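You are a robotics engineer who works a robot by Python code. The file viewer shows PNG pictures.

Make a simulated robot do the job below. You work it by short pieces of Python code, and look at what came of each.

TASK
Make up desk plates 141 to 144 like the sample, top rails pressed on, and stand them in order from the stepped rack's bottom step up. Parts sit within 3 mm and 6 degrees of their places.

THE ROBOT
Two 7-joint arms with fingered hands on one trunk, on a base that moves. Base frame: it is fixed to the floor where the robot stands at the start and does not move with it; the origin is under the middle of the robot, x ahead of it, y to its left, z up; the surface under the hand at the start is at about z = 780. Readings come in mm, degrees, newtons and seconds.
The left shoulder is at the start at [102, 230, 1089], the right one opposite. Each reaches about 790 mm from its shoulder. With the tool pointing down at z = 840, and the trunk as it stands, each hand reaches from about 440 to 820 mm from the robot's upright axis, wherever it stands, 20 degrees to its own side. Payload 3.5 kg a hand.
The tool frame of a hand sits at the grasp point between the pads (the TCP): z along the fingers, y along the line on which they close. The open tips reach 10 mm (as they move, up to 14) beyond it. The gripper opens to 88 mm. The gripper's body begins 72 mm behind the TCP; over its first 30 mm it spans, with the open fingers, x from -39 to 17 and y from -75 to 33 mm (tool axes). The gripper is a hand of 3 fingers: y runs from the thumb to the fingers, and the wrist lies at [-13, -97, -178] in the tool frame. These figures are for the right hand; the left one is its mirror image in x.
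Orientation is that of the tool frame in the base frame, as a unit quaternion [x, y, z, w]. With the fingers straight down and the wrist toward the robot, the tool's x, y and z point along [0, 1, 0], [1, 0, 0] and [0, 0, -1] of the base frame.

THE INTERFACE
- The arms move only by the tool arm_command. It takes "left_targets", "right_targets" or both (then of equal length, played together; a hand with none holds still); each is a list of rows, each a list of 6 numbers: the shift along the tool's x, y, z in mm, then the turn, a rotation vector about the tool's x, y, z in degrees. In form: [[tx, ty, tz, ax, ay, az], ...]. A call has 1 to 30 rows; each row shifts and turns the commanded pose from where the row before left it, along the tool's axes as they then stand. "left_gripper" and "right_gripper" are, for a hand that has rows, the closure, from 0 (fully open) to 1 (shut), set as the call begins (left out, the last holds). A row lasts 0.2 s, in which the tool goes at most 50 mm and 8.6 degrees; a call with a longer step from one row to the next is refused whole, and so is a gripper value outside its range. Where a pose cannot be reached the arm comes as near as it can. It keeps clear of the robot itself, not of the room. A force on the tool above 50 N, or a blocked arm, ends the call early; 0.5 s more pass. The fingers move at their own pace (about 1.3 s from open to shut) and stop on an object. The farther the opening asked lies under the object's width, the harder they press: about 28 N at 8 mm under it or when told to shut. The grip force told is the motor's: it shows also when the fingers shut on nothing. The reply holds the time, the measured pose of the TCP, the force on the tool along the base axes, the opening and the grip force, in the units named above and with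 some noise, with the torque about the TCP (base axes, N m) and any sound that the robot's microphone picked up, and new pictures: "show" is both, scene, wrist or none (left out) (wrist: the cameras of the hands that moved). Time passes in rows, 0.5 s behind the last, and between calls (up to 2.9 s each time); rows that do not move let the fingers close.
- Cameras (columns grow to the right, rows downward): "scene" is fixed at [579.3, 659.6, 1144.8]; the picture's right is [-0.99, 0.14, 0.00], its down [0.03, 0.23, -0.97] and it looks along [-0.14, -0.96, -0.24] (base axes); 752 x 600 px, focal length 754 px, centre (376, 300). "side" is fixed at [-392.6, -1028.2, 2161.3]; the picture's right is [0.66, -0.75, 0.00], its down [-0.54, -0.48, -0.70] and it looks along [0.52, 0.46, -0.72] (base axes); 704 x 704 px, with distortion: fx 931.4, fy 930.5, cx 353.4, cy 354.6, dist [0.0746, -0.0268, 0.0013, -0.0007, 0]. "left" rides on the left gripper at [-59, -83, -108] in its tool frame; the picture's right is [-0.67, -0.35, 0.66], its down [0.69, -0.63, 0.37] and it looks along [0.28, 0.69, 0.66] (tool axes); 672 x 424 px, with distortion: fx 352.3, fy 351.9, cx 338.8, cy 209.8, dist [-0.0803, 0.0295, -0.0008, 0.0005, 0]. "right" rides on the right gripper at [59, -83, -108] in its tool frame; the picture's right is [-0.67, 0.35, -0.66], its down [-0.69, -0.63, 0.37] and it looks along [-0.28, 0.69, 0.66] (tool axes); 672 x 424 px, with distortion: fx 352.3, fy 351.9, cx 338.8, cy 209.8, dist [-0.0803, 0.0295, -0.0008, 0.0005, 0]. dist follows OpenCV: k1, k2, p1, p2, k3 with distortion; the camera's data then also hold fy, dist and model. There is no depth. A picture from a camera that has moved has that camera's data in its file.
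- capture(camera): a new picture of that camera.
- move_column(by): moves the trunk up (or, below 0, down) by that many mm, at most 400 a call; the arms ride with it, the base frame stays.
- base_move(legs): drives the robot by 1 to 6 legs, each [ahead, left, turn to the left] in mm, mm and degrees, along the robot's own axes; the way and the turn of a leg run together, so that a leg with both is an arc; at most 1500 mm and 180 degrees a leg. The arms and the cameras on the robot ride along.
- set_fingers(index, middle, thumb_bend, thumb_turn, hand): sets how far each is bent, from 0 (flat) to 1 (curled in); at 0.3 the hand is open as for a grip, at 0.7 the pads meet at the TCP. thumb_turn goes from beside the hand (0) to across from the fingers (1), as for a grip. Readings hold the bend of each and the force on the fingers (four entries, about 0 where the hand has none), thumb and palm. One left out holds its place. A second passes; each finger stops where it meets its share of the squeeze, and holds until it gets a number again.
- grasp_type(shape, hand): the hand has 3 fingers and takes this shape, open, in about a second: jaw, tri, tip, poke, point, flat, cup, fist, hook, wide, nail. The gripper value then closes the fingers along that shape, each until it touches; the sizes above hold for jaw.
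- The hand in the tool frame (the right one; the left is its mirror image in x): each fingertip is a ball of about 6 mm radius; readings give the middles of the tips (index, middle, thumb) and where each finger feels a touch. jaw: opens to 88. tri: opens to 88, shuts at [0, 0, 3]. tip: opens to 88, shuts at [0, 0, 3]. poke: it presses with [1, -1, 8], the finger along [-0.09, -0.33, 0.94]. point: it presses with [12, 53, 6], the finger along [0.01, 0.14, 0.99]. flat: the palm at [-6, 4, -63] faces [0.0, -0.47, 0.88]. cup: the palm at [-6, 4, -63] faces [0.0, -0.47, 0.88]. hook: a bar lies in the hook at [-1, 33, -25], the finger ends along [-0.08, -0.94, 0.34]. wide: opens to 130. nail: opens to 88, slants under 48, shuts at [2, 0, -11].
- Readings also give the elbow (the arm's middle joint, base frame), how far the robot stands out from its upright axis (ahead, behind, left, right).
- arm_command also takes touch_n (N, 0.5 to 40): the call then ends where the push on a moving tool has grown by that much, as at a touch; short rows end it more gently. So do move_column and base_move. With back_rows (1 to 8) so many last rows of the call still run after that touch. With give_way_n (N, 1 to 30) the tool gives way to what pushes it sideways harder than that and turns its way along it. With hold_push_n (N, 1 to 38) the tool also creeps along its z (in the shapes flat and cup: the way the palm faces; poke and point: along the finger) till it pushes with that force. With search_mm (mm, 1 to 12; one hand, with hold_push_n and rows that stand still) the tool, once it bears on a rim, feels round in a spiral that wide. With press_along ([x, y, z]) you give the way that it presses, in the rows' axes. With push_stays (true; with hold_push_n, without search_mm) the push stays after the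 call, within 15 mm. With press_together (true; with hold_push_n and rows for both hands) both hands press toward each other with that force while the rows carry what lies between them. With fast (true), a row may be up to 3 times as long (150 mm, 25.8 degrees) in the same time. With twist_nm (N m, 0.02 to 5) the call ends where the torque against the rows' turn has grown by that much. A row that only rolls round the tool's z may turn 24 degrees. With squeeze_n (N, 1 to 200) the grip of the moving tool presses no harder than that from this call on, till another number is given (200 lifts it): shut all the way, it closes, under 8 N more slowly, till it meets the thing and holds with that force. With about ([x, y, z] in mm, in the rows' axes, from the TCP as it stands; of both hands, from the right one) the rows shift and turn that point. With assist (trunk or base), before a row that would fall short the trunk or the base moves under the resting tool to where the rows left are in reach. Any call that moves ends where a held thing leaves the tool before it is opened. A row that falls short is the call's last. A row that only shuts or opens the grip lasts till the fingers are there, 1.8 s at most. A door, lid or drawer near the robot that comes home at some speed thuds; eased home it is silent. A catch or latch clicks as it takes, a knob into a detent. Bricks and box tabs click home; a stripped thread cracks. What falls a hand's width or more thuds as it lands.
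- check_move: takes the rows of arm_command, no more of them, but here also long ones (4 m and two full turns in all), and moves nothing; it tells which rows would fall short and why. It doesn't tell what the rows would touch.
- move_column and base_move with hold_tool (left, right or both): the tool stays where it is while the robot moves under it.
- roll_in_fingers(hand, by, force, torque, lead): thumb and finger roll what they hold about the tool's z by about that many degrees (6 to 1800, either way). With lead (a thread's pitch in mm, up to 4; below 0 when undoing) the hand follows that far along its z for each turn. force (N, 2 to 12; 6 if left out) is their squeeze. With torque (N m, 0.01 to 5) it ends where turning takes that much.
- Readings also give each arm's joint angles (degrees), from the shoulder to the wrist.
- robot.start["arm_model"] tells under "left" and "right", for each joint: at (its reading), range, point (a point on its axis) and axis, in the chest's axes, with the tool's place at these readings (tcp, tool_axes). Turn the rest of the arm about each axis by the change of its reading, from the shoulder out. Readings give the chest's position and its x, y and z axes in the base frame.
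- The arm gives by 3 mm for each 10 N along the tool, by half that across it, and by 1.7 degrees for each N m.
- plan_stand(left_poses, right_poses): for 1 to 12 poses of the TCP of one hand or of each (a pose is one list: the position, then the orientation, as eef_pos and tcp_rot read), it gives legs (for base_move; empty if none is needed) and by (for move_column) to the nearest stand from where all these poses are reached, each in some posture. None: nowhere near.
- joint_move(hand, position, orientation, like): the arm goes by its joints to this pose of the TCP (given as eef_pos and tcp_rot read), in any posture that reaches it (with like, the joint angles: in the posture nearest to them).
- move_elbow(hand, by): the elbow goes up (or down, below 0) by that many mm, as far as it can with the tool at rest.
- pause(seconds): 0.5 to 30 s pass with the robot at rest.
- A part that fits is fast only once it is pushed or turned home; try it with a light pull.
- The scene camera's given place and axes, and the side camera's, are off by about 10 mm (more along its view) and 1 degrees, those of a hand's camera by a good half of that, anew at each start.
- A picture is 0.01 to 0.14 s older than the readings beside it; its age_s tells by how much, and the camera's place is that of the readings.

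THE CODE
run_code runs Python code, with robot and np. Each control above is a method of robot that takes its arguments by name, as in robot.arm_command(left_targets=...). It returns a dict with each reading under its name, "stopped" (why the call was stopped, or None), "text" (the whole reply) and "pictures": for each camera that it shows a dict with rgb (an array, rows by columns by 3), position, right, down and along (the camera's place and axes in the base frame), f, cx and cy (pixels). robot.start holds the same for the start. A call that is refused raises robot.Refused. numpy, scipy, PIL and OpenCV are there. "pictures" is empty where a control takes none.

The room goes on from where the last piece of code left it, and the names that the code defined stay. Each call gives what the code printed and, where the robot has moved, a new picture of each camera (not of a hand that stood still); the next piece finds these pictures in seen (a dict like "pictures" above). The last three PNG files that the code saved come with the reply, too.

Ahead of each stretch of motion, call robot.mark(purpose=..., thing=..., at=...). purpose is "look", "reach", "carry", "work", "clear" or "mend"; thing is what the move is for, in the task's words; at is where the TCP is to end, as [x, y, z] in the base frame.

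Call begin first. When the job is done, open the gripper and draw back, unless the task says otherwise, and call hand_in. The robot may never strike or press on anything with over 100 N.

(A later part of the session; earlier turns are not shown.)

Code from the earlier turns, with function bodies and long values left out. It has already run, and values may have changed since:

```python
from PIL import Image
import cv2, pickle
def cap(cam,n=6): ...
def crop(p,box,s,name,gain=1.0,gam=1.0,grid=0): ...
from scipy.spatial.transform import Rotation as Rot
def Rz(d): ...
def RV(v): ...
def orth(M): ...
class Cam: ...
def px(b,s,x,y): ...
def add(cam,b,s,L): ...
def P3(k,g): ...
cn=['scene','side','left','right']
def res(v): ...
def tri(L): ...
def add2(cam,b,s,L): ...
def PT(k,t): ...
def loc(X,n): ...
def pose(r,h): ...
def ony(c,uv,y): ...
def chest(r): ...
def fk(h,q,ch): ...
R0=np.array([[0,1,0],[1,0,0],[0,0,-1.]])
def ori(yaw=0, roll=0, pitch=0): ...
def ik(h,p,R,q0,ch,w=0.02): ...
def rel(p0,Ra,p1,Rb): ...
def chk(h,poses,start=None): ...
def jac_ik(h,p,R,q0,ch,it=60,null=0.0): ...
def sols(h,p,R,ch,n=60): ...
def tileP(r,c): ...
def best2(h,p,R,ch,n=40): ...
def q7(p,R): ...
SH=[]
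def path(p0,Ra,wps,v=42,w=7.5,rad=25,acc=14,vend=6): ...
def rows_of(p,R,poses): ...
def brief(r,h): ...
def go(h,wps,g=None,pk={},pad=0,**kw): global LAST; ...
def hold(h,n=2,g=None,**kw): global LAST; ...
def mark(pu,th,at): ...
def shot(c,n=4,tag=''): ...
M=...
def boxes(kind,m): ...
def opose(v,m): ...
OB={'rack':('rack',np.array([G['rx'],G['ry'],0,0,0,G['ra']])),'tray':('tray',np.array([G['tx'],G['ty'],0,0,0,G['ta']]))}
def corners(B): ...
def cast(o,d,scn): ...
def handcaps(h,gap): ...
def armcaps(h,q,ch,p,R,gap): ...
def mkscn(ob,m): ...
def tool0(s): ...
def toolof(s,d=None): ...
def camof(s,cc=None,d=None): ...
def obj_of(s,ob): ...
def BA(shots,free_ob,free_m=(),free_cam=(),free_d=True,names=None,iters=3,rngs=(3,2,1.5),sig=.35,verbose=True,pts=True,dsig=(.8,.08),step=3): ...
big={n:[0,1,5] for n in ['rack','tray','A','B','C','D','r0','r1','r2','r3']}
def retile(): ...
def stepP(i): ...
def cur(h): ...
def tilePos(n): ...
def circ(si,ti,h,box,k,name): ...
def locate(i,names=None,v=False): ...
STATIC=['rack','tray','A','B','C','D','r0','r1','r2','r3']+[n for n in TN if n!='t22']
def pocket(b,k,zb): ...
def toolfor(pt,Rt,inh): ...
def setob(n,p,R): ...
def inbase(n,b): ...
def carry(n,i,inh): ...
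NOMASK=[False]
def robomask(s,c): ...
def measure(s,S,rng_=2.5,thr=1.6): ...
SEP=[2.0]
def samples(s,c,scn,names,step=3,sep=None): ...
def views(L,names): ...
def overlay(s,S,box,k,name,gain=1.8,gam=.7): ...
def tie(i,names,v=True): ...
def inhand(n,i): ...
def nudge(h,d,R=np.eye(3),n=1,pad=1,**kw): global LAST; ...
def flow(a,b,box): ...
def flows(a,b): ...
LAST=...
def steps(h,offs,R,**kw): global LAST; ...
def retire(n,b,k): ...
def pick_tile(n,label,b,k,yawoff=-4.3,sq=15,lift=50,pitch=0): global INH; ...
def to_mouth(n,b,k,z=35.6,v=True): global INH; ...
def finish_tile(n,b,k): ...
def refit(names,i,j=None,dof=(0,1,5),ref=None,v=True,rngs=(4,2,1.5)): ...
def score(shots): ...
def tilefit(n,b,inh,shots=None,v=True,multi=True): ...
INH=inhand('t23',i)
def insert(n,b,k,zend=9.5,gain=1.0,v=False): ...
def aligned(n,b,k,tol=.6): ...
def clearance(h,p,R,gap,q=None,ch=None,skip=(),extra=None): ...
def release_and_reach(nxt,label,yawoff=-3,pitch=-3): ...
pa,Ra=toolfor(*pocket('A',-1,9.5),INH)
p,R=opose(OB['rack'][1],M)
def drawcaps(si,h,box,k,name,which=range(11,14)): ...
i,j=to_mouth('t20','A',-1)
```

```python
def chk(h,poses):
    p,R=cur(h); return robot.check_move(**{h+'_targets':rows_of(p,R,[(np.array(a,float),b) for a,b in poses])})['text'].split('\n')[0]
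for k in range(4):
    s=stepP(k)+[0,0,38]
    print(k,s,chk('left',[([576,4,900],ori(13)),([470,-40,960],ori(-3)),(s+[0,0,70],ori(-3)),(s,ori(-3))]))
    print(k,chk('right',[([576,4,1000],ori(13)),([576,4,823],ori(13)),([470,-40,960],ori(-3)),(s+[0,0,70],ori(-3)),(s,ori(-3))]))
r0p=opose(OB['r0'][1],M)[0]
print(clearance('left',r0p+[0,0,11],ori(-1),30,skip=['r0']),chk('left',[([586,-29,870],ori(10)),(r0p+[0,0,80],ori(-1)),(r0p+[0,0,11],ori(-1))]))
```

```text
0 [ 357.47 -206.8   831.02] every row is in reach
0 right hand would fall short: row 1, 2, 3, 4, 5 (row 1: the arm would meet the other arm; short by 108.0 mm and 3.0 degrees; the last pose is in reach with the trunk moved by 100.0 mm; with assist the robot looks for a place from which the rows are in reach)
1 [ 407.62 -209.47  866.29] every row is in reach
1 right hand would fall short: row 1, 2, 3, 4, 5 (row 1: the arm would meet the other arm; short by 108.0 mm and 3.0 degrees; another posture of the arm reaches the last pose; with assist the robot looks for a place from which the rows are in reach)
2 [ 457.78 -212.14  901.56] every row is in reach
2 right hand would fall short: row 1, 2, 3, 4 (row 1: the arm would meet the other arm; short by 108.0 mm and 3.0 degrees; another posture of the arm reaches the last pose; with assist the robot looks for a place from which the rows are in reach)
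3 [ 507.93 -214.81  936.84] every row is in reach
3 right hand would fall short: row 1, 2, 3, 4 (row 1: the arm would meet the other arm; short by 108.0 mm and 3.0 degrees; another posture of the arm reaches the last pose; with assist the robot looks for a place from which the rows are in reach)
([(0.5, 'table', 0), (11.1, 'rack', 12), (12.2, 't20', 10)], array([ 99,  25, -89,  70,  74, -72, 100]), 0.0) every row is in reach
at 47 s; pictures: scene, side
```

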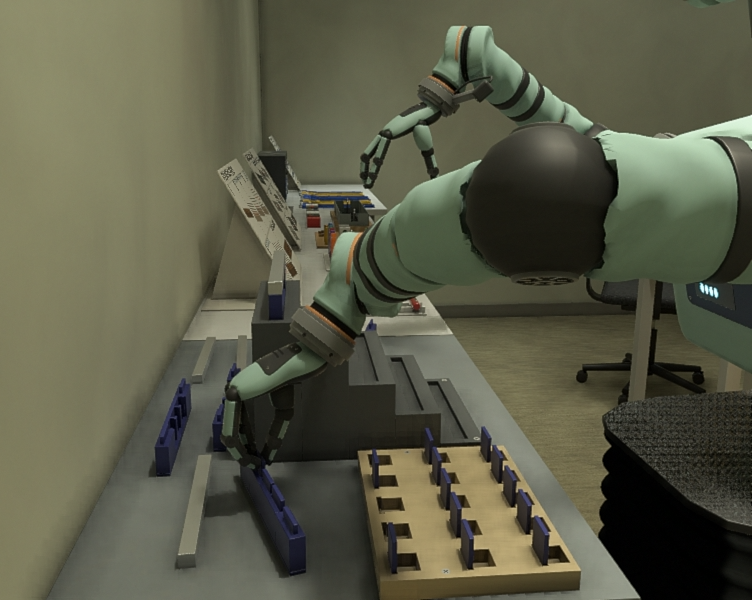

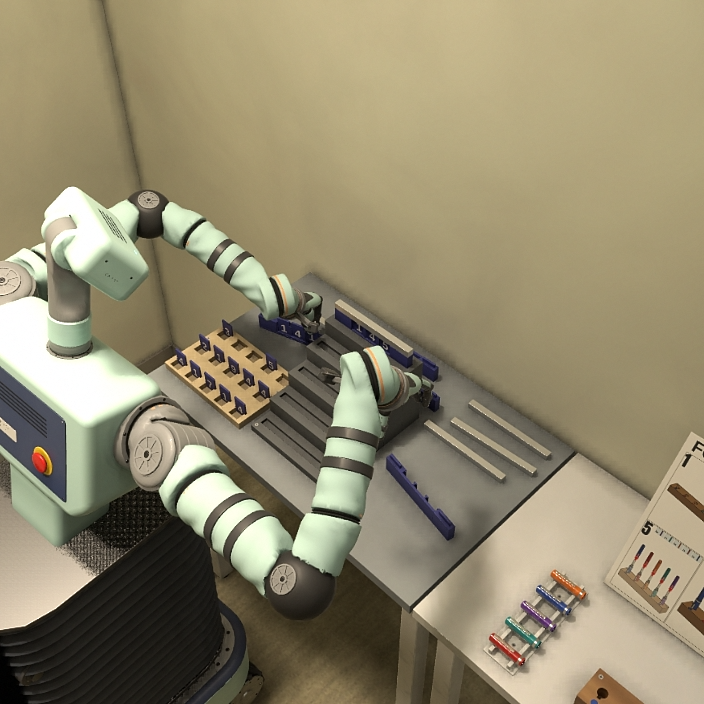

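```python
def gl(gap): return 1-gap/87.0
p,R=cur('left'); mark('clear','digit tile',p+[0,0,25])
steps('left',[[0,0,.5],[0,0,1]],np.eye(3),left_gripper=0.76)
p,R=cur('left'); Rg=ori(OB['r0'][1][5]-1,0,-2)
mark('reach','top rail',r0p+[0,0,12])
go('left',[(p+[0,2,30],R),(r0p+[-4,3,78],Rg),(r0p+[0,0,36],Rg)],g=gl(32),pk=dict(v=28,acc=10,rad=12,vend=5))
i=shot('left'); j=shot('scene'); locate(i); refit(['r0'],i,j); print(toolof(SH[i])[0]-opose(OB['r0'][1],M)[0],LAST['left_fingertips'])
views([(i,(200,60,672,424),2),(j,(160,380,320,590),3.5)],['r0','A','t20','t22','t23'])
```

```text
l t 49.3 p [583.9 -29.7 828.4] ypr [15.76 -0.51 -4.27] F [-0.2, -0.1, -0.1] gap 19.5 grip 0.1 q [108  26 -94  88  84 -96 139] 
   > left joints allow a turn about the tool's z of: [150.0, -50.0]
l t 51.2 p [643.9 -20.3 815.4] ypr [-1.45  0.27 -1.86] F [0.6, 0.2, 0.8] gap 28.0 grip 0.0 q [100  28 -88  76  74 -76 102] 
   > left joints allow a turn about the tool's z of: [90.0, -60.0]
r0 [643.49 -20.79   0.     0.     0.    -0.87]
[ 0.83  0.67 35.86] [[-5.0, 23.0, 4.0], [8.2, 22.0, 3.0], [1.7, -23.1, 2.7]]
at 51 s; pictures: scene, left, side, a.png
```

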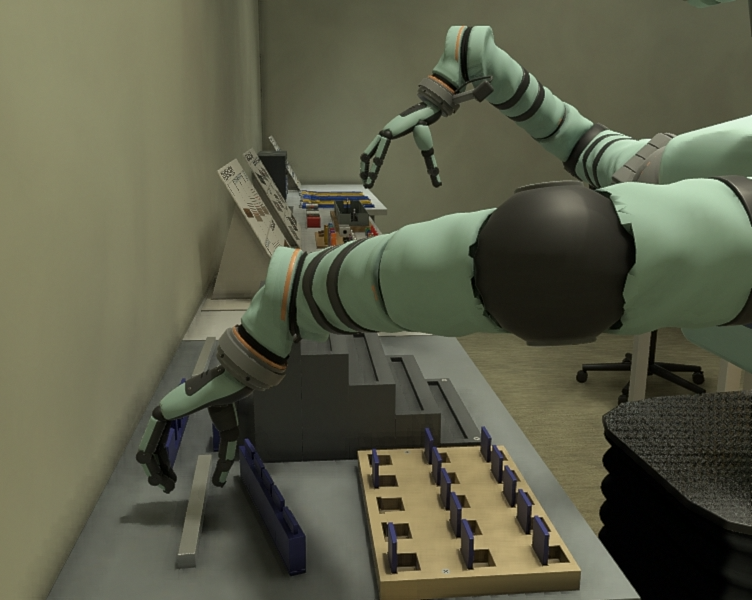

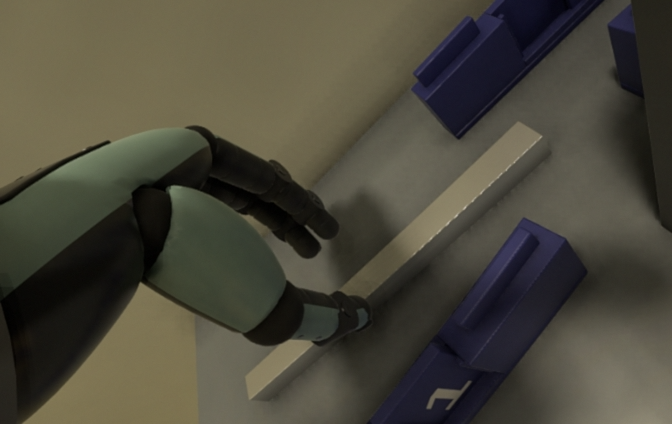

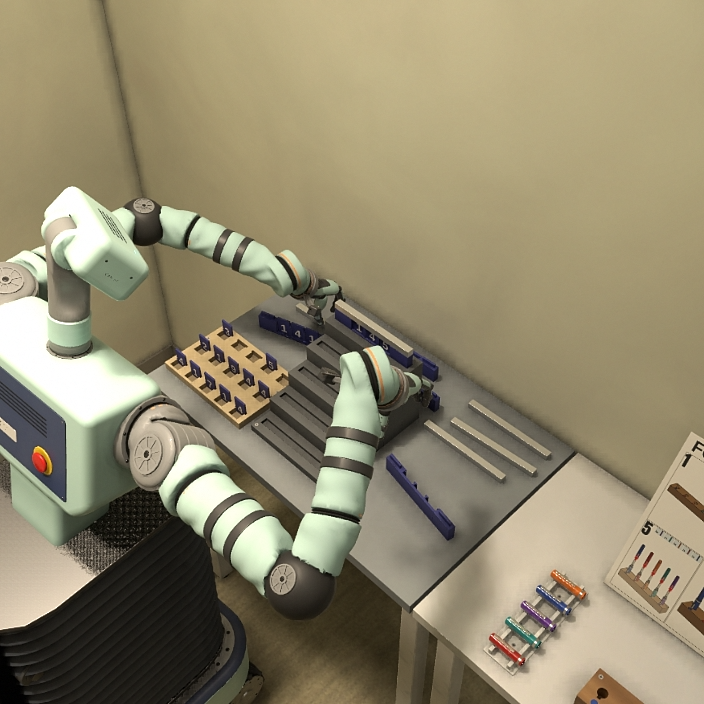

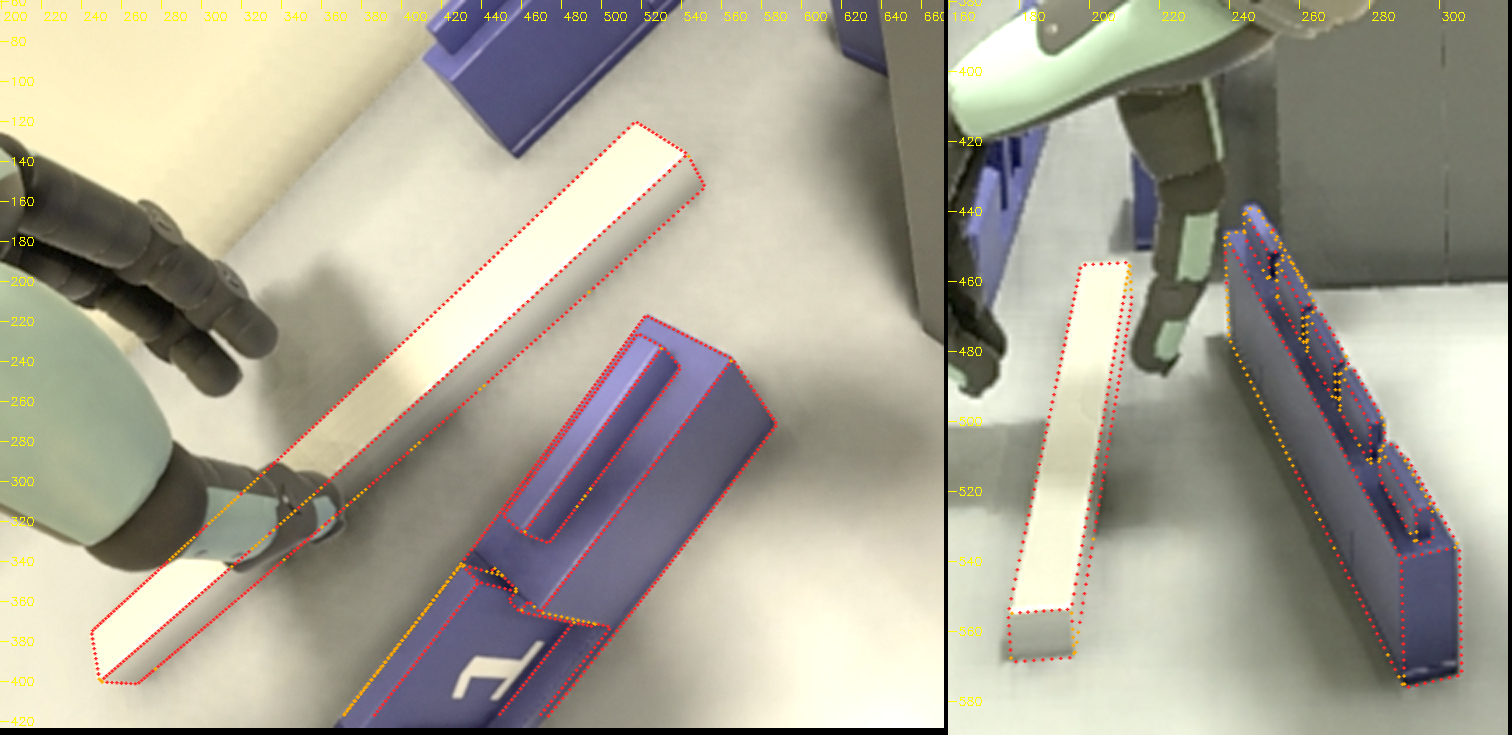

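```python
L=[k for k,s in enumerate(SH) if s['cam']=='left']; print(L,i,j)
for k in range(len(SH)):
    if k<10: SH[k]['has']=[n for n in OB if n not in('t20','t22','t23')]
use=[0,1,2,3,4,6,10,23,26,38,41,i,j]; use=[k for k in use if k<len(SH)]
so=BA(use,big,['zt','hL','hW','hH','rL','rW','rH','rh','rw','r0','r1'],cn,names=list(big),iters=2,rngs=(1.5,1.2),step=4,dsig=(.8,.08))
```

```text
[2, 4, 6, 8, 10, 12, 14, 16, 17, 19, 21, 23, 25, 26, 28, 30, 32, 34, 36, 38, 39, 40, 42, 44, 46] 46 47
0 scene 813 med|e| 0.15 
1 side 594 med|e| 0.09 
2 left 554 med|e| 0.12 [ 0.05  0.87  1.42  0.02 -0.02  0.03]
3 right 976 med|e| 0.10 [-0.17 -0.41 -0.06  0.03 -0.04  0.01]
4 left 650 med|e| 0.13 [-0.13 -0.72  1.04 -0.1  -0.05 -0.01]
6 left 460 med|e| 0.14 [-0.92  0.21  0.17  0.03  0.01 -0.02]
10 left 514 med|e| 0.11 [ 1.27  0.6  -0.25  0.02  0.05 -0.04]
23 left 324 med|e| 0.15 [-0.14  0.49 -0.37  0.08  0.12 -0.04]
26 left 595 med|e| 0.14 [ 0.26 -0.27 -0.53 -0.05 -0.06  0.02]
38 left 610 med|e| 0.20 [-0.72 -0.93 -0.76  0.03 -0.07  0.07]
41 scene 693 med|e| 0.17 
46 left 667 med|e| 0.21 [ 0.49  0.2  -0.67 -0.04  0.01 -0.01]
47 scene 584 med|e| 0.15 
rack [ 332.45 -205.18    0.      0.      0.     -3.1 ]
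tray [408.46  28.45   0.     0.     0.    -3.15]
A [576.53   4.07   0.     0.     0.    13.4 ]
B [ 680.31 -191.11    0.      0.      0.     -1.96]
C [ 621.9  -243.3     0.      0.      0.    175.98]
D [ 423.19 -447.55    0.      0.      0.    165.15]
r0 [643.4  -21.02   0.     0.     0.    -0.9 ]
r1 [ 565.51 -439.94    0.      0.      0.     -2.97]
r2 [ 609.91 -473.49    0.      0.      0.      0.29]
r3 [ 664.96 -471.42    0.      0.      0.     -2.75]
scene [-0.04 -0.54 16.17 -0.07  0.59 -0.17]
side [ 1.25 -3.91  2.4   0.4  -0.46 -0.23]
left [ 4.49  4.43 -2.16  0.14  0.48 -0.28]
right [-5.61  7.54 -1.13  0.91 -0.25  0.4 ]
{'zt': 778.14, 'hL': 188.56, 'hW': 13.81, 'hH': 33.36, 'rL': 188.67, 'rW': 14.21, 'rH': 12.83, 'rh': 8.88, 'rw': 3.83, 'r0': 58.18, 'r1': 89.7}
at 51 s; pictures: none, as the robot has not moved
```

```python
for n,k in (('t22',1),('t23',0),('t20',-1)): retire(n,'A',k)
r0p=opose(OB['r0'][1],M)[0]; Rg=ori(OB['r0'][1][5]-1,0,-2)
go('left',[(r0p+[0,0,12.2]+Rg@[-1,0.4,0],Rg)],pk=dict(v=12,vend=3))
hold('left',1,g=1.0,squeeze_n=10); print(LAST['left_fingertips'],LAST['left_finger forces'])
STATIC.remove('r0')
i=shot('left'); j=shot('scene'); locate(i,['A','B','C','rack']); refit(['r0'],i,j,dof=range(6),ref=['A','B','C','rack'],rngs=(5,3,2,1.5))
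INH=inhand('r0',i); print(INH[0],Rot.from_matrix(INH[1].T@R0.T).as_rotvec(degrees=True))
views([(i,(150,60,672,424),2),(j,(160,430,240,580),4.8)],['r0'])
```

```text
l t 52.2 p [643.2 -22.9 791.2] ypr [-1.94  0.27 -1.7 ] F [-0.1, -0.4, 1.5] gap 28.3 grip 0.1 q [ 99  26 -89  74  72 -73 102] 
   > left joints allow a turn about the tool's z of: [90.0, -60.0]
l t 53.5 p [643.4 -22.7 791.4] ypr [-1.94  0.11 -1.86] F [0.5, 0.2, 0.5] gap 6.1 grip 10.0 q [ 99  26 -89  74  71 -73 102] 
   > left_mean force: [-0.07, 0.12, 0.43]
   > left_touch: [[-5.1, 6.8, 3.7], [9.4, 7.0, 3.9], [1.4, -7.1, 3.5]]
   > right_mean force: [0.14, -0.03, 0.01]
   > left joints allow a turn about the tool's z of: [90.0, -60.0]
[[-5.1, 11.2, 4.5], [9.1, 10.8, 2.9], [0.4, -10.1, 2.8]] [6.8, 2.2, 0.0, 0.1, 9.2, 0.0]
r0 [644.42 -20.81   0.01  -0.02   0.77  -1.08]
[ 1.53  0.08 11.87] [ 0.21 -2.72 -0.94]
at 54 s; pictures: scene, left, side, a.png
```

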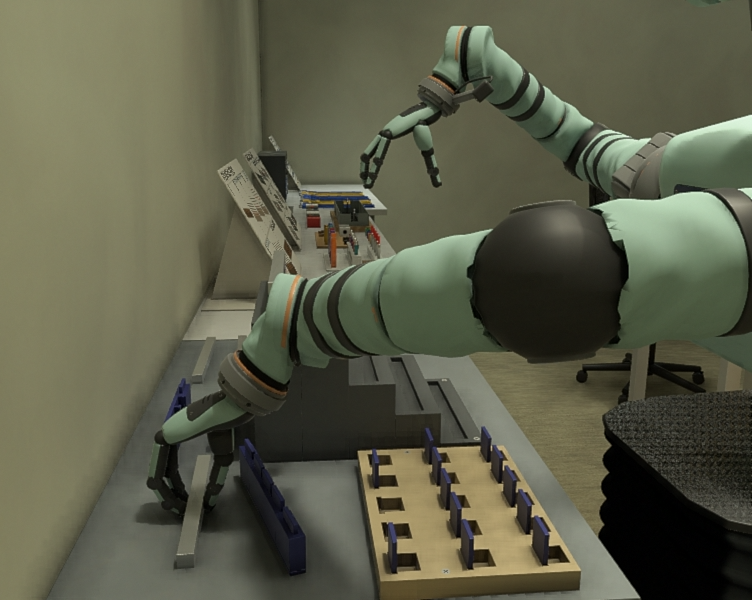

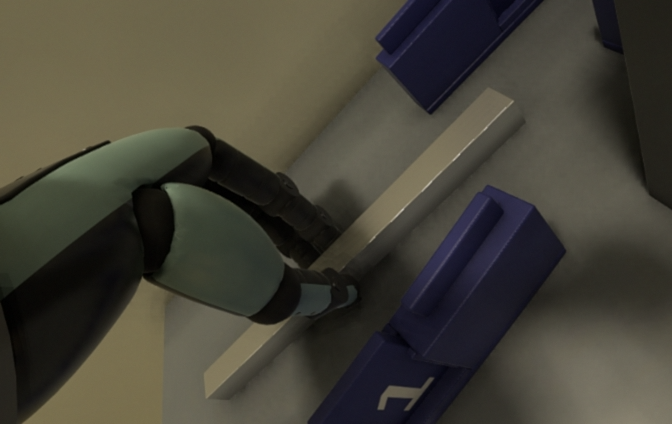

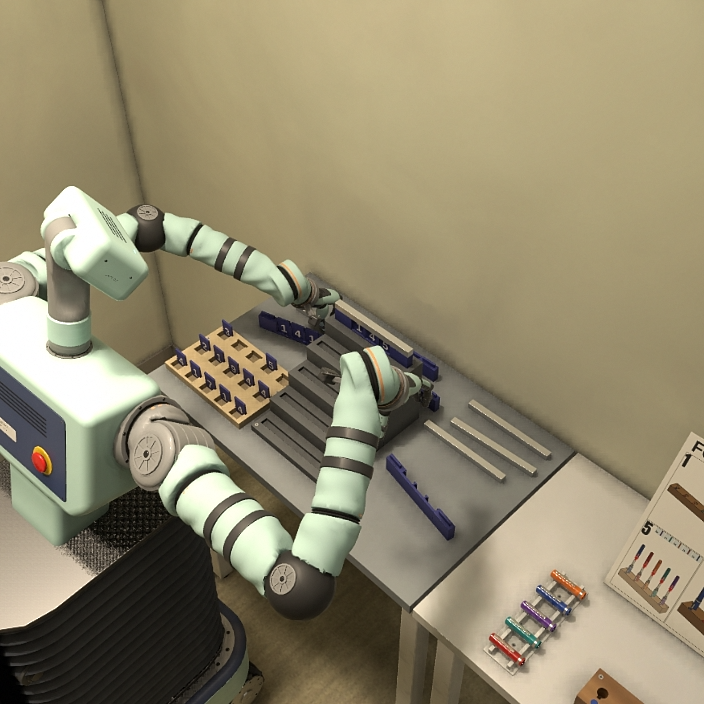

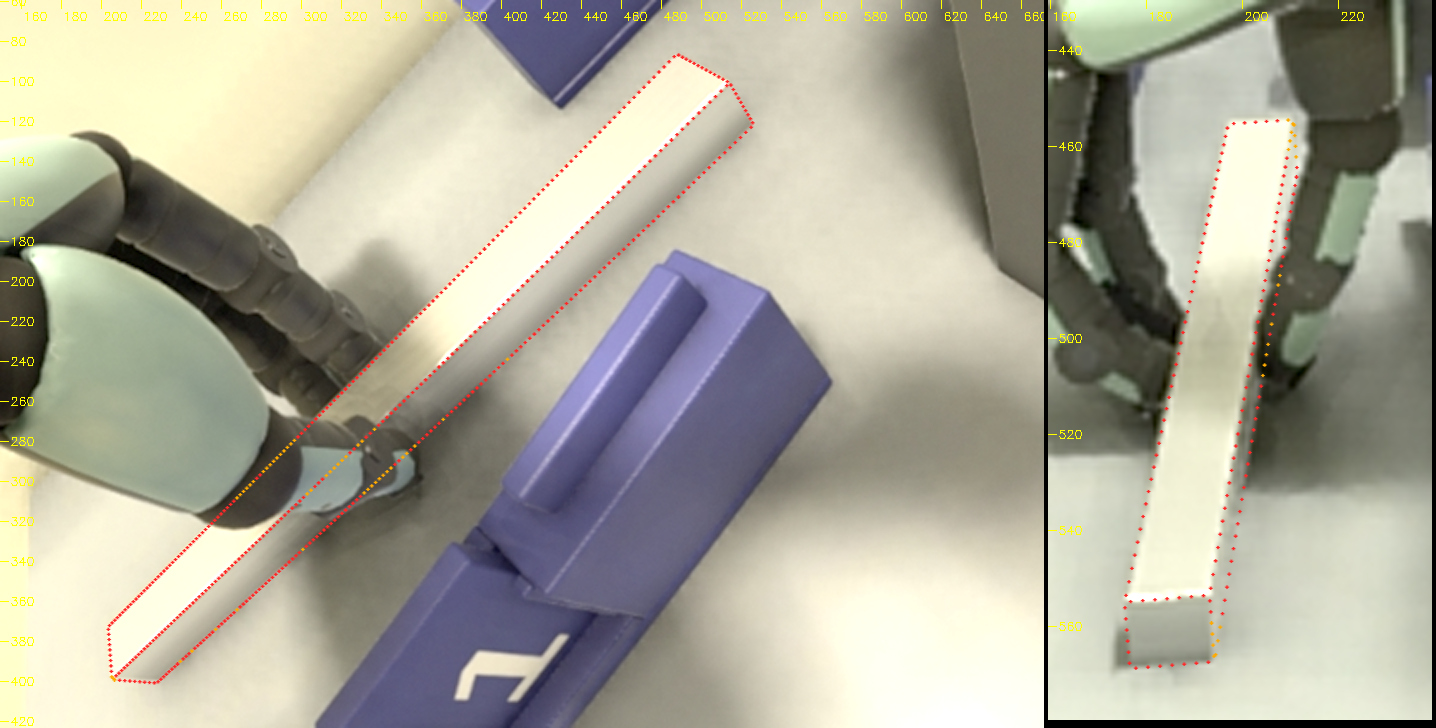

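```python
def railon(b,z,dx=0,dy=0,roll=0,yaw=0):
    p,R=opose(OB[b][1],M); return p+R@[dx,dy,z],R@RV([roll,0,yaw])
def railends(n,b):
    p,R=opose(OB[b][1],M); pt,Rt=opose(OB[n][1],M); d,a=inbase(n,b)
    return 'L %s R %s mid %s rot %s'%((pt+Rt@[0,74,0]-p)@R-[0,74,0],(pt+Rt@[0,-74,0]-p)@R+[0,74,0],d,a)
def railfit(n,b,inh,h='left',shots=None,v=True,multi=True,also=()):
    i,j=shots or (shot(h),shot('scene'))
    SEP[0]=2.0; NOMASK[0]=False
    carry(n,i,inh); locate(i,[b]+list(also)); carry(n,i,inh); tie(j,[b],False)
    print('predicted',railends(n,b)); v0=OB[n][1].copy(); out=[]
    for d in ([[0,0,0],[0,0,1.5],[0,0,-1.5],[1.5,0,0],[-1.5,0,0],[0,4,0],[0,0,3],[0,0,-3]] if multi else [[0,0,0]]):
        OB[n]=('rail',v0+np.r_[0,0,0,d])
        BA([i,j],{n:[0,1,2,3,4,5]},free_d=False,names=[n],pts=False,rngs=(6,4,2,1.5,1.2),iters=5,step=2,verbose=False)
        out.append((score([i,j]),OB[n][1].copy()))
    out.sort(key=lambda x:-x[0])
    for sc,vv in out[1::-1]: OB[n]=('rail',vv); print('fitted %.0f'%sc,railends(n,b))
    U=camof(SH[j]).proj(corners(boxes('base',M)).reshape(-1,3)@opose(OB[b][1],M)[1].T+opose(OB[b][1],M)[0]); u0,v0=U.min(0).astype(int); u1,v1=U.max(0).astype(int)
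    if v: views([(i,(170,60,620,424) if h=='left' else (52,60,502,424),2),(j,(u0-8,v0-35,u1+8,min(v1+3,600)),4.2)],[n,b])
    return i,j
p,R=cur('left'); pa,Ra=toolfor(*railon('A',53),INH)
mark('carry','top rail',pa-[0,0,19])
go('left',[(p+[0,0,35],R),(p+[0,3,68],R),(pa+[0,0,15],Ra),(pa,Ra)],pk=dict(v=24,w=5,acc=8,rad=11,vend=4),pad=2)
i,j=railfit('r0','A',INH); INH=inhand('r0',i)
```

```text
l t 56.0 p [575.1   2.4 844.2] ypr [12.34 -0.05 -2.68] F [0.5, -0.2, -1.2] gap 6.1 grip 9.9 q [107  33 -92  96  84 -95 135] 
   > left_mean force: [0.05, 0.0, -0.95]
   > left_touch: [[-5.0, 7.1, 3.8], [9.0, 6.5, 2.8], [1.3, -7.0, 2.9]]
   > right_mean force: [0.02, 0.23, 0.11]
   > left joints allow a turn about the tool's z of: [160.0, -60.0]
predicted L [-0.25 -0.47 53.3 ] R [-0.43 -0.46 54.04] mid [-0.34 -0.46 53.67] rot [-0.29 -0.05 -0.07]
fitted 365 L [ 1.07 -0.11 55.09] R [-1.01 -0.06 51.8 ] mid [ 0.03 -0.09 53.45] rot [ 1.28  1.14 -0.79]
fitted 365 L [ 1.07 -0.11 55.09] R [-1.01 -0.06 51.8 ] mid [ 0.03 -0.09 53.45] rot [ 1.28  1.14 -0.79]
at 56 s; pictures: scene, left, side, a.png
```

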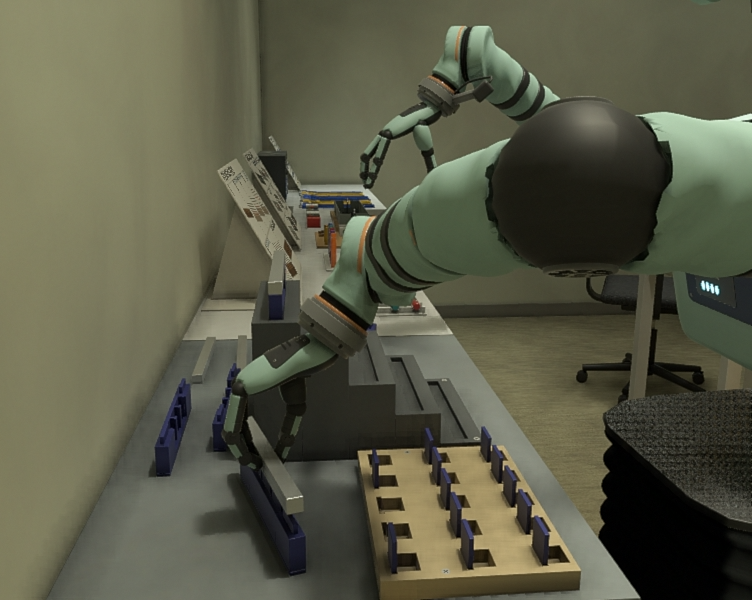

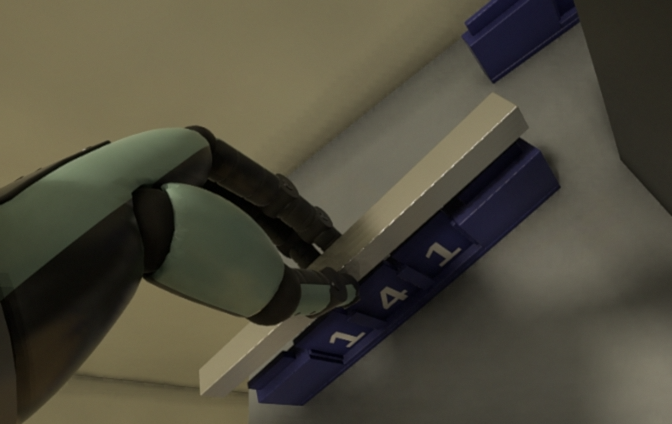

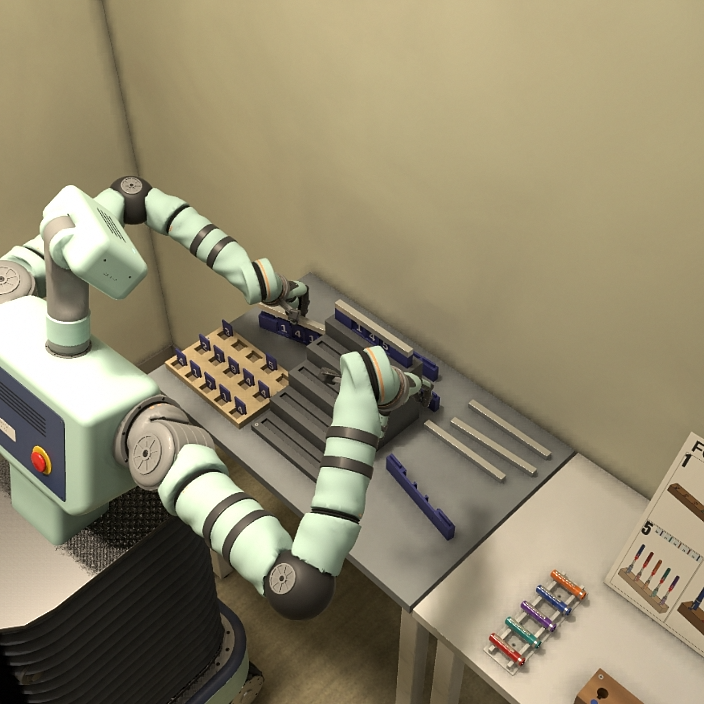

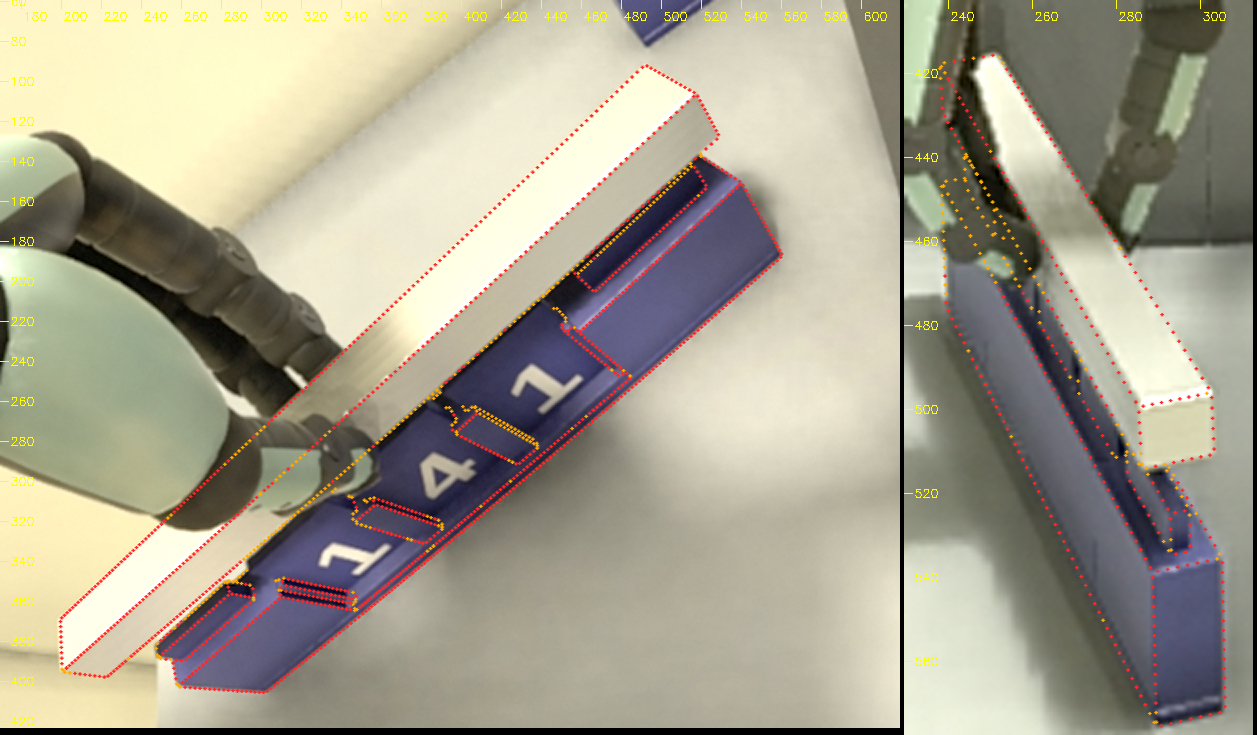

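```python
def rail_to(n,b,z,h='left',v=True,**kw):
    global INH
    z0=inbase(n,b)[0][2]
    p1,Ra=toolfor(*railon(b,z+.6*(z0-z),**kw),INH); pa,Ra=toolfor(*railon(b,z,**kw),INH)
    go(h,[(p1,Ra),(pa,Ra)],pk=dict(v=4,w=1.5,vend=2,rad=1),pad=1)
    i,j=railfit(n,b,INH,h,v=v,multi=False); INH=inhand(n,i); return i,j
i,j=rail_to('r0','A',45.6)
```

```text
l t 56.9 p [574.9   2.7 836.4] ypr [13.13 -1.23 -3.61] F [0.2, 0.3, -0.4] gap 5.0 grip 10.4 q [106  33 -93  96  81 -95 138] 
   > left_touch: [[-4.5, 7.0, 3.5], [10.0, 6.8, 2.8], [0.3, -7.0, 2.1]]
   > left joints allow a turn about the tool's z of: [170.0, -50.0]
predicted L [-0.94 -0.25 45.72] R [-0.59 -0.25 45.31] mid [-0.77 -0.25 45.52] rot [0.16 0.22 0.13]
fitted 380 L [ 1.98  0.15 45.76] R [-3.87  0.26 44.9 ] mid [-0.95  0.2  45.33] rot [ 0.33 -0.36 -2.27]
at 57 s; pictures: scene, left, side, a.png
```

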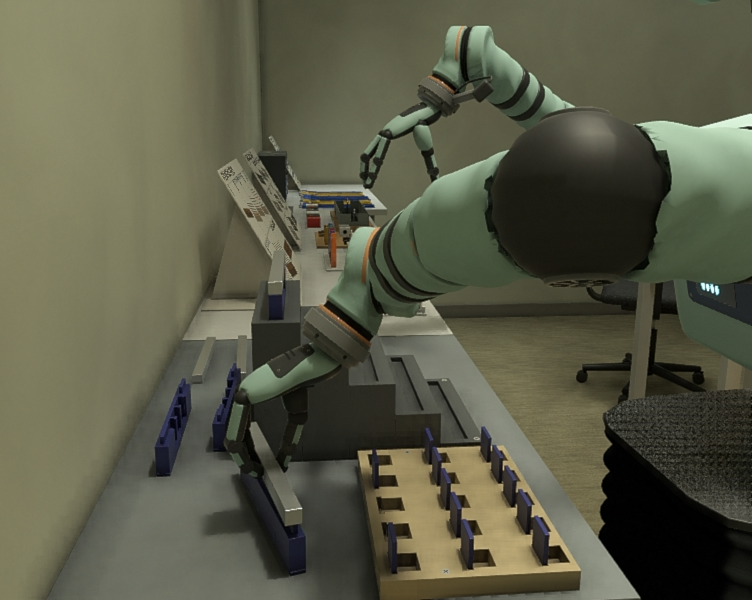

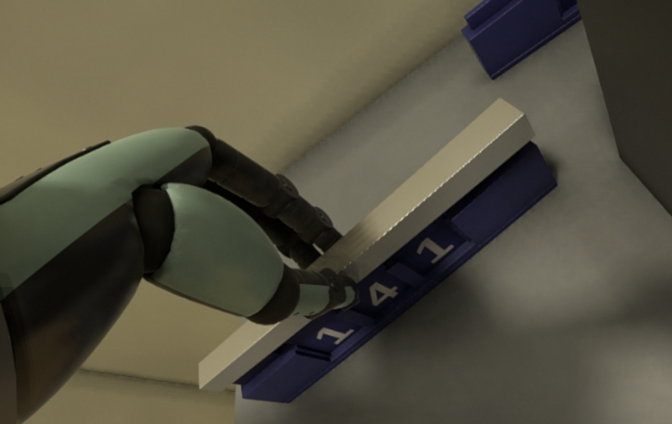

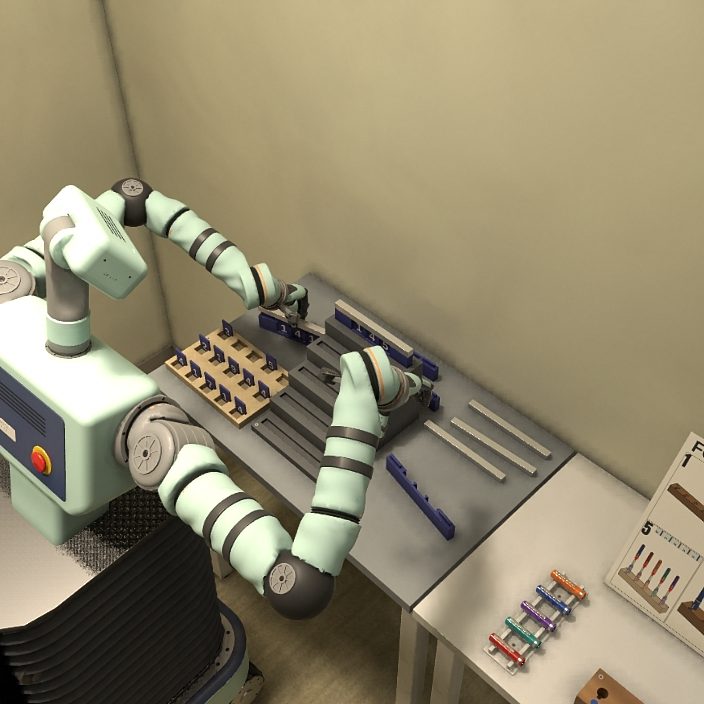

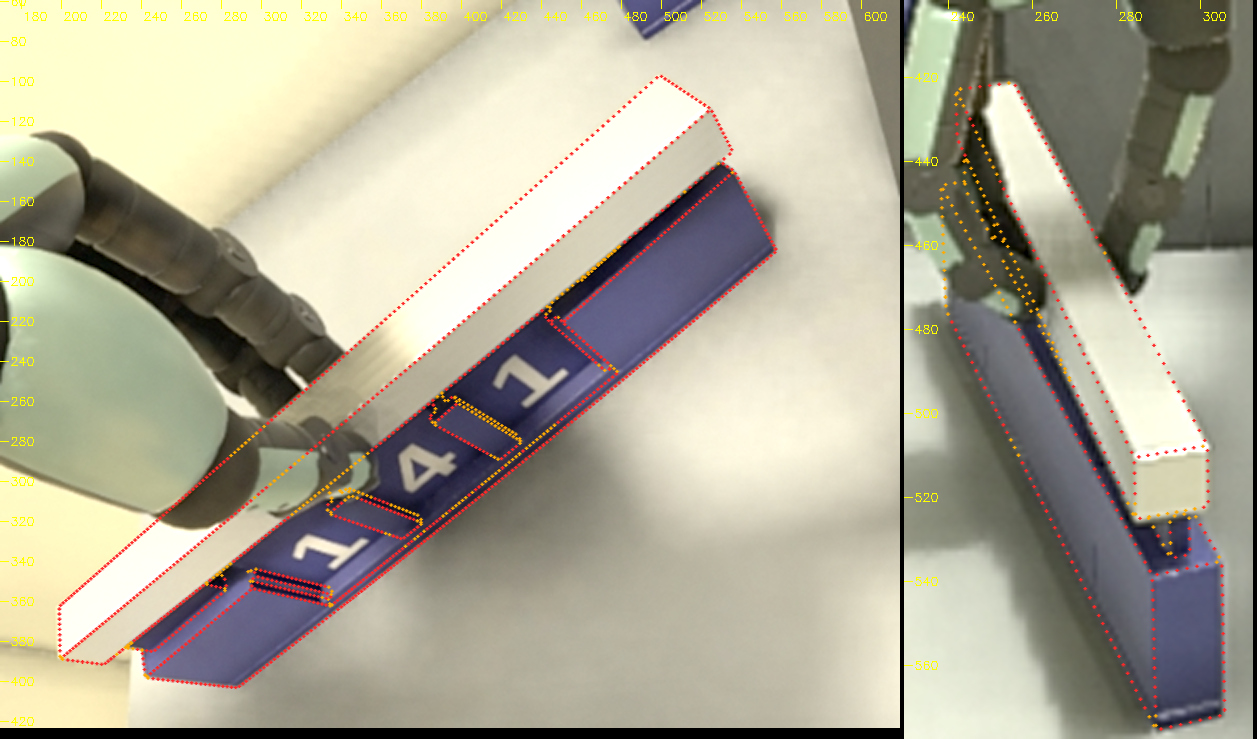

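```python
pa,Ra=toolfor(*railon('A',45.2),INH)
go('left',[(pa,Ra)],pk=dict(v=4,w=1.0,vend=2),pad=2)
i,j=railfit('r0','A',INH,multi=False); INH=inhand('r0',i); print(LAST['left_finger forces'],LAST['left_bend'])
```

```text
l t 58.0 p [577.2   2.7 836.3] ypr [15.42 -1.28 -3.43] F [0.7, -0.7, -0.9] gap 5.0 grip 10.3 q [106  33 -93  95  83 -96 139] 
   > left_mean force: [-0.21, 0.32, -0.51]
   > left_touch: [[-4.4, 6.1, 4.4], [9.8, 6.7, 3.2], [1.1, -6.9, 2.5]]
   > right_mean force: [0.43, 0.07, -0.04]
   > left joints allow a turn about the tool's z of: [170.0, -50.0]
predicted L [ 0.8   0.46 45.39] R [ 0.55  0.46 44.94] mid [ 0.67  0.46 45.17] rot [ 0.17  0.06 -0.1 ]
fitted 393 L [ 0.87  0.45 45.42] R [ 0.58  0.45 44.83] mid [ 0.73  0.45 45.13] rot [ 0.23 -0.01 -0.11]
[7.4, 3.5, 0.0, 0.1, 10.9, 0.0] [0.65, 0.65, 0.68, 1.0]
at 58 s; pictures: scene, side, a.png
```

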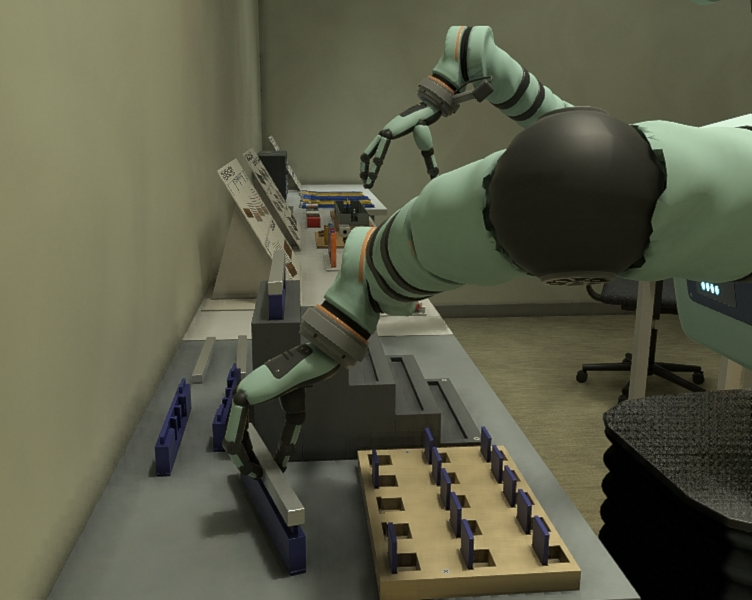

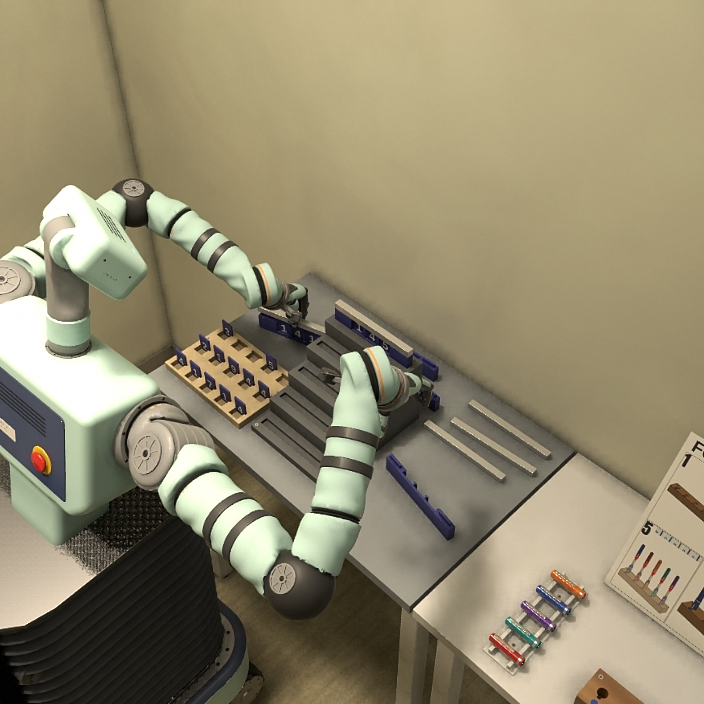

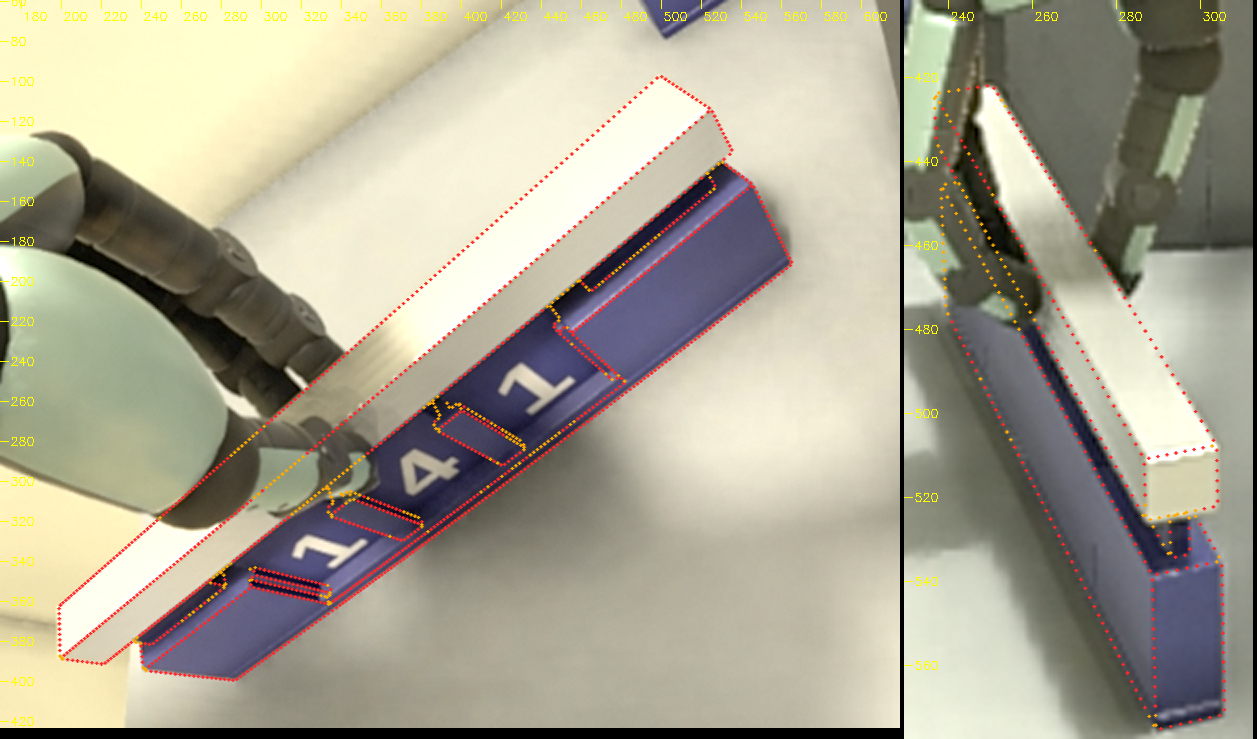

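```python
pa,Ra=toolfor(*railon('A',44.2),INH)
go('left',[(pa,Ra)],pk=dict(v=1,w=.5,vend=1,acc=1),pad=1)
i,j=railfit('r0','A',INH,multi=False,v=False); INH=inhand('r0',i)
def rail_ok(n,b,tol=.4):
    d,a=inbase(n,b); return abs(d[0])+abs(a[2])*1.3<tol+.1 and abs(d[1])<tol+.1
if rail_ok('r0','A'):
    d,a=inbase('r0','A'); Rb=opose(OB['A'][1],M)[1]
    steps('left',[[-d[0]*.7,-d[1]*.7,-z] for z in (.5,1,1.5,2,2.6,3.2,4,5,6,7,8,9,10,11,12)],Rb,touch_n=3)
    i,j=railfit('r0','A',INH,multi=False)
```

```text
l t 58.7 p [575.    1.6 836.1] ypr [15.31 -1.85 -3.43] F [0.3, 0.3, 0.2] gap 4.9 grip 9.9 q [106  33 -93  96  82 -96 140] 
   > left_touch: [[-4.3, 7.1, 4.6], [10.9, 6.7, 3.1], [1.7, -6.3, 2.7]]
   > left joints allow a turn about the tool's z of: [70.0, -50.0]
predicted L [-0.09 -0.12 43.62] R [-0.36 -0.11 44.31] mid [-0.22 -0.11 43.96] rot [-0.27 -0.25 -0.1 ]
fitted 377 L [-1.15 -0.31 43.57] R [ 0.5  -0.3  44.51] mid [-0.33 -0.3  44.04] rot [-0.36 -0.41  0.64]
at 59 s; pictures: scene, side
```

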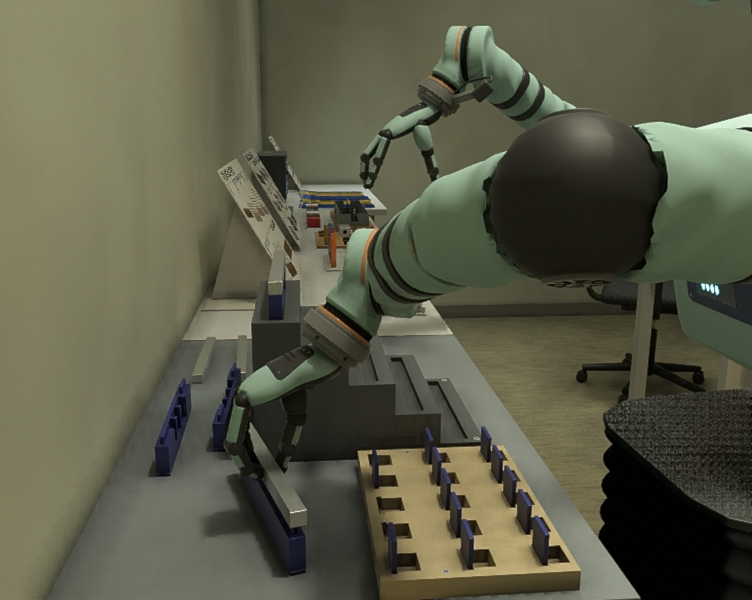

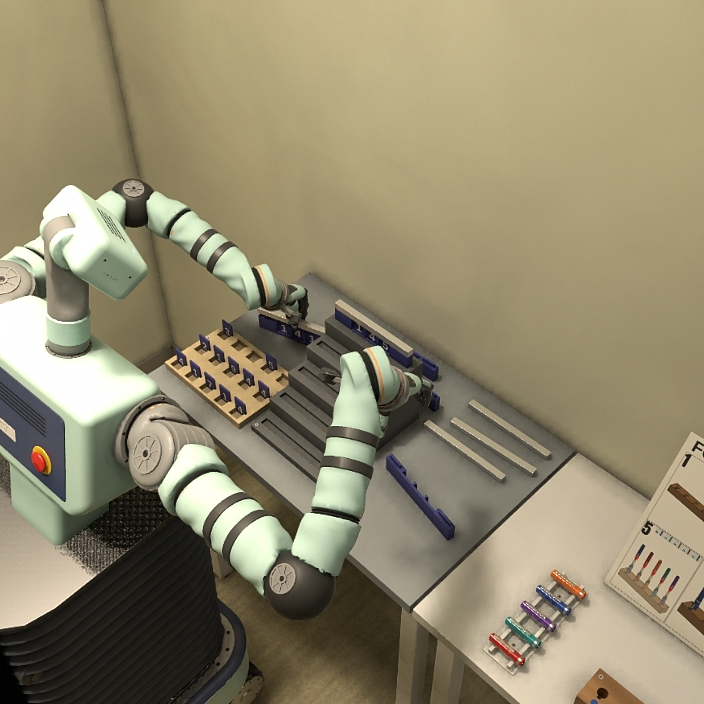

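```python
L=[k for k,s in enumerate(SH) if s['cam']=='left'][-5:]; print(L)
for a,b in zip(L,L[1:]):
    print(a,b,'thumb',flow(a,b,(300,284,350,312)),'index',flow(a,b,(292,205,330,238)),'middle',flow(a,b,(262,232,300,256)),'railR',flow(a,b,(480,88,535,125)),'railL',flow(a,b,(192,355,222,398)))
Ls=[k for k,s in enumerate(SH) if s['cam']=='scene'][-4:]
for a,b in zip(Ls,Ls[1:]): print(a,b,'base',flow(a,b,(280,540,312,580)),'chest',flow(a,b,(690,270,735,305)))
views([(i,(170,60,620,424),2),(j,(230,400,315,580),4.2)],['r0','A'])
```

```text
[48, 50, 52, 54, 56]
48 50 thumb [-0.92 -0.48] index [-0.78  0.97] middle [-0.26 -0.21] railR [2.49 5.11] railL [-4.76 -3.33]
50 52 thumb [-1.11  1.25] index [0.09 0.53] middle [-0.17 -0.11] railR [7.15 6.72] railL [-0.89 -5.55]
52 54 thumb [0.02 0.01] index [0.04 0.07] middle [-0.05 -0.03] railR [0.18 0.1 ] railL [ 0.49 -0.87]
54 56 thumb [ 0.62 -0.57] index [-0.03 -0.07] middle [0.28 0.14] railR [-1.73 -2.04] railL [0.67 1.96]
51 53 base [-0.15  0.  ] chest [0.03 0.26]
53 55 base [ 0.04 -0.  ] chest [-0.02 -0.25]
55 57 base [-0.   -0.06] chest [-0.    0.33]
at 59 s; pictures: a.png
```

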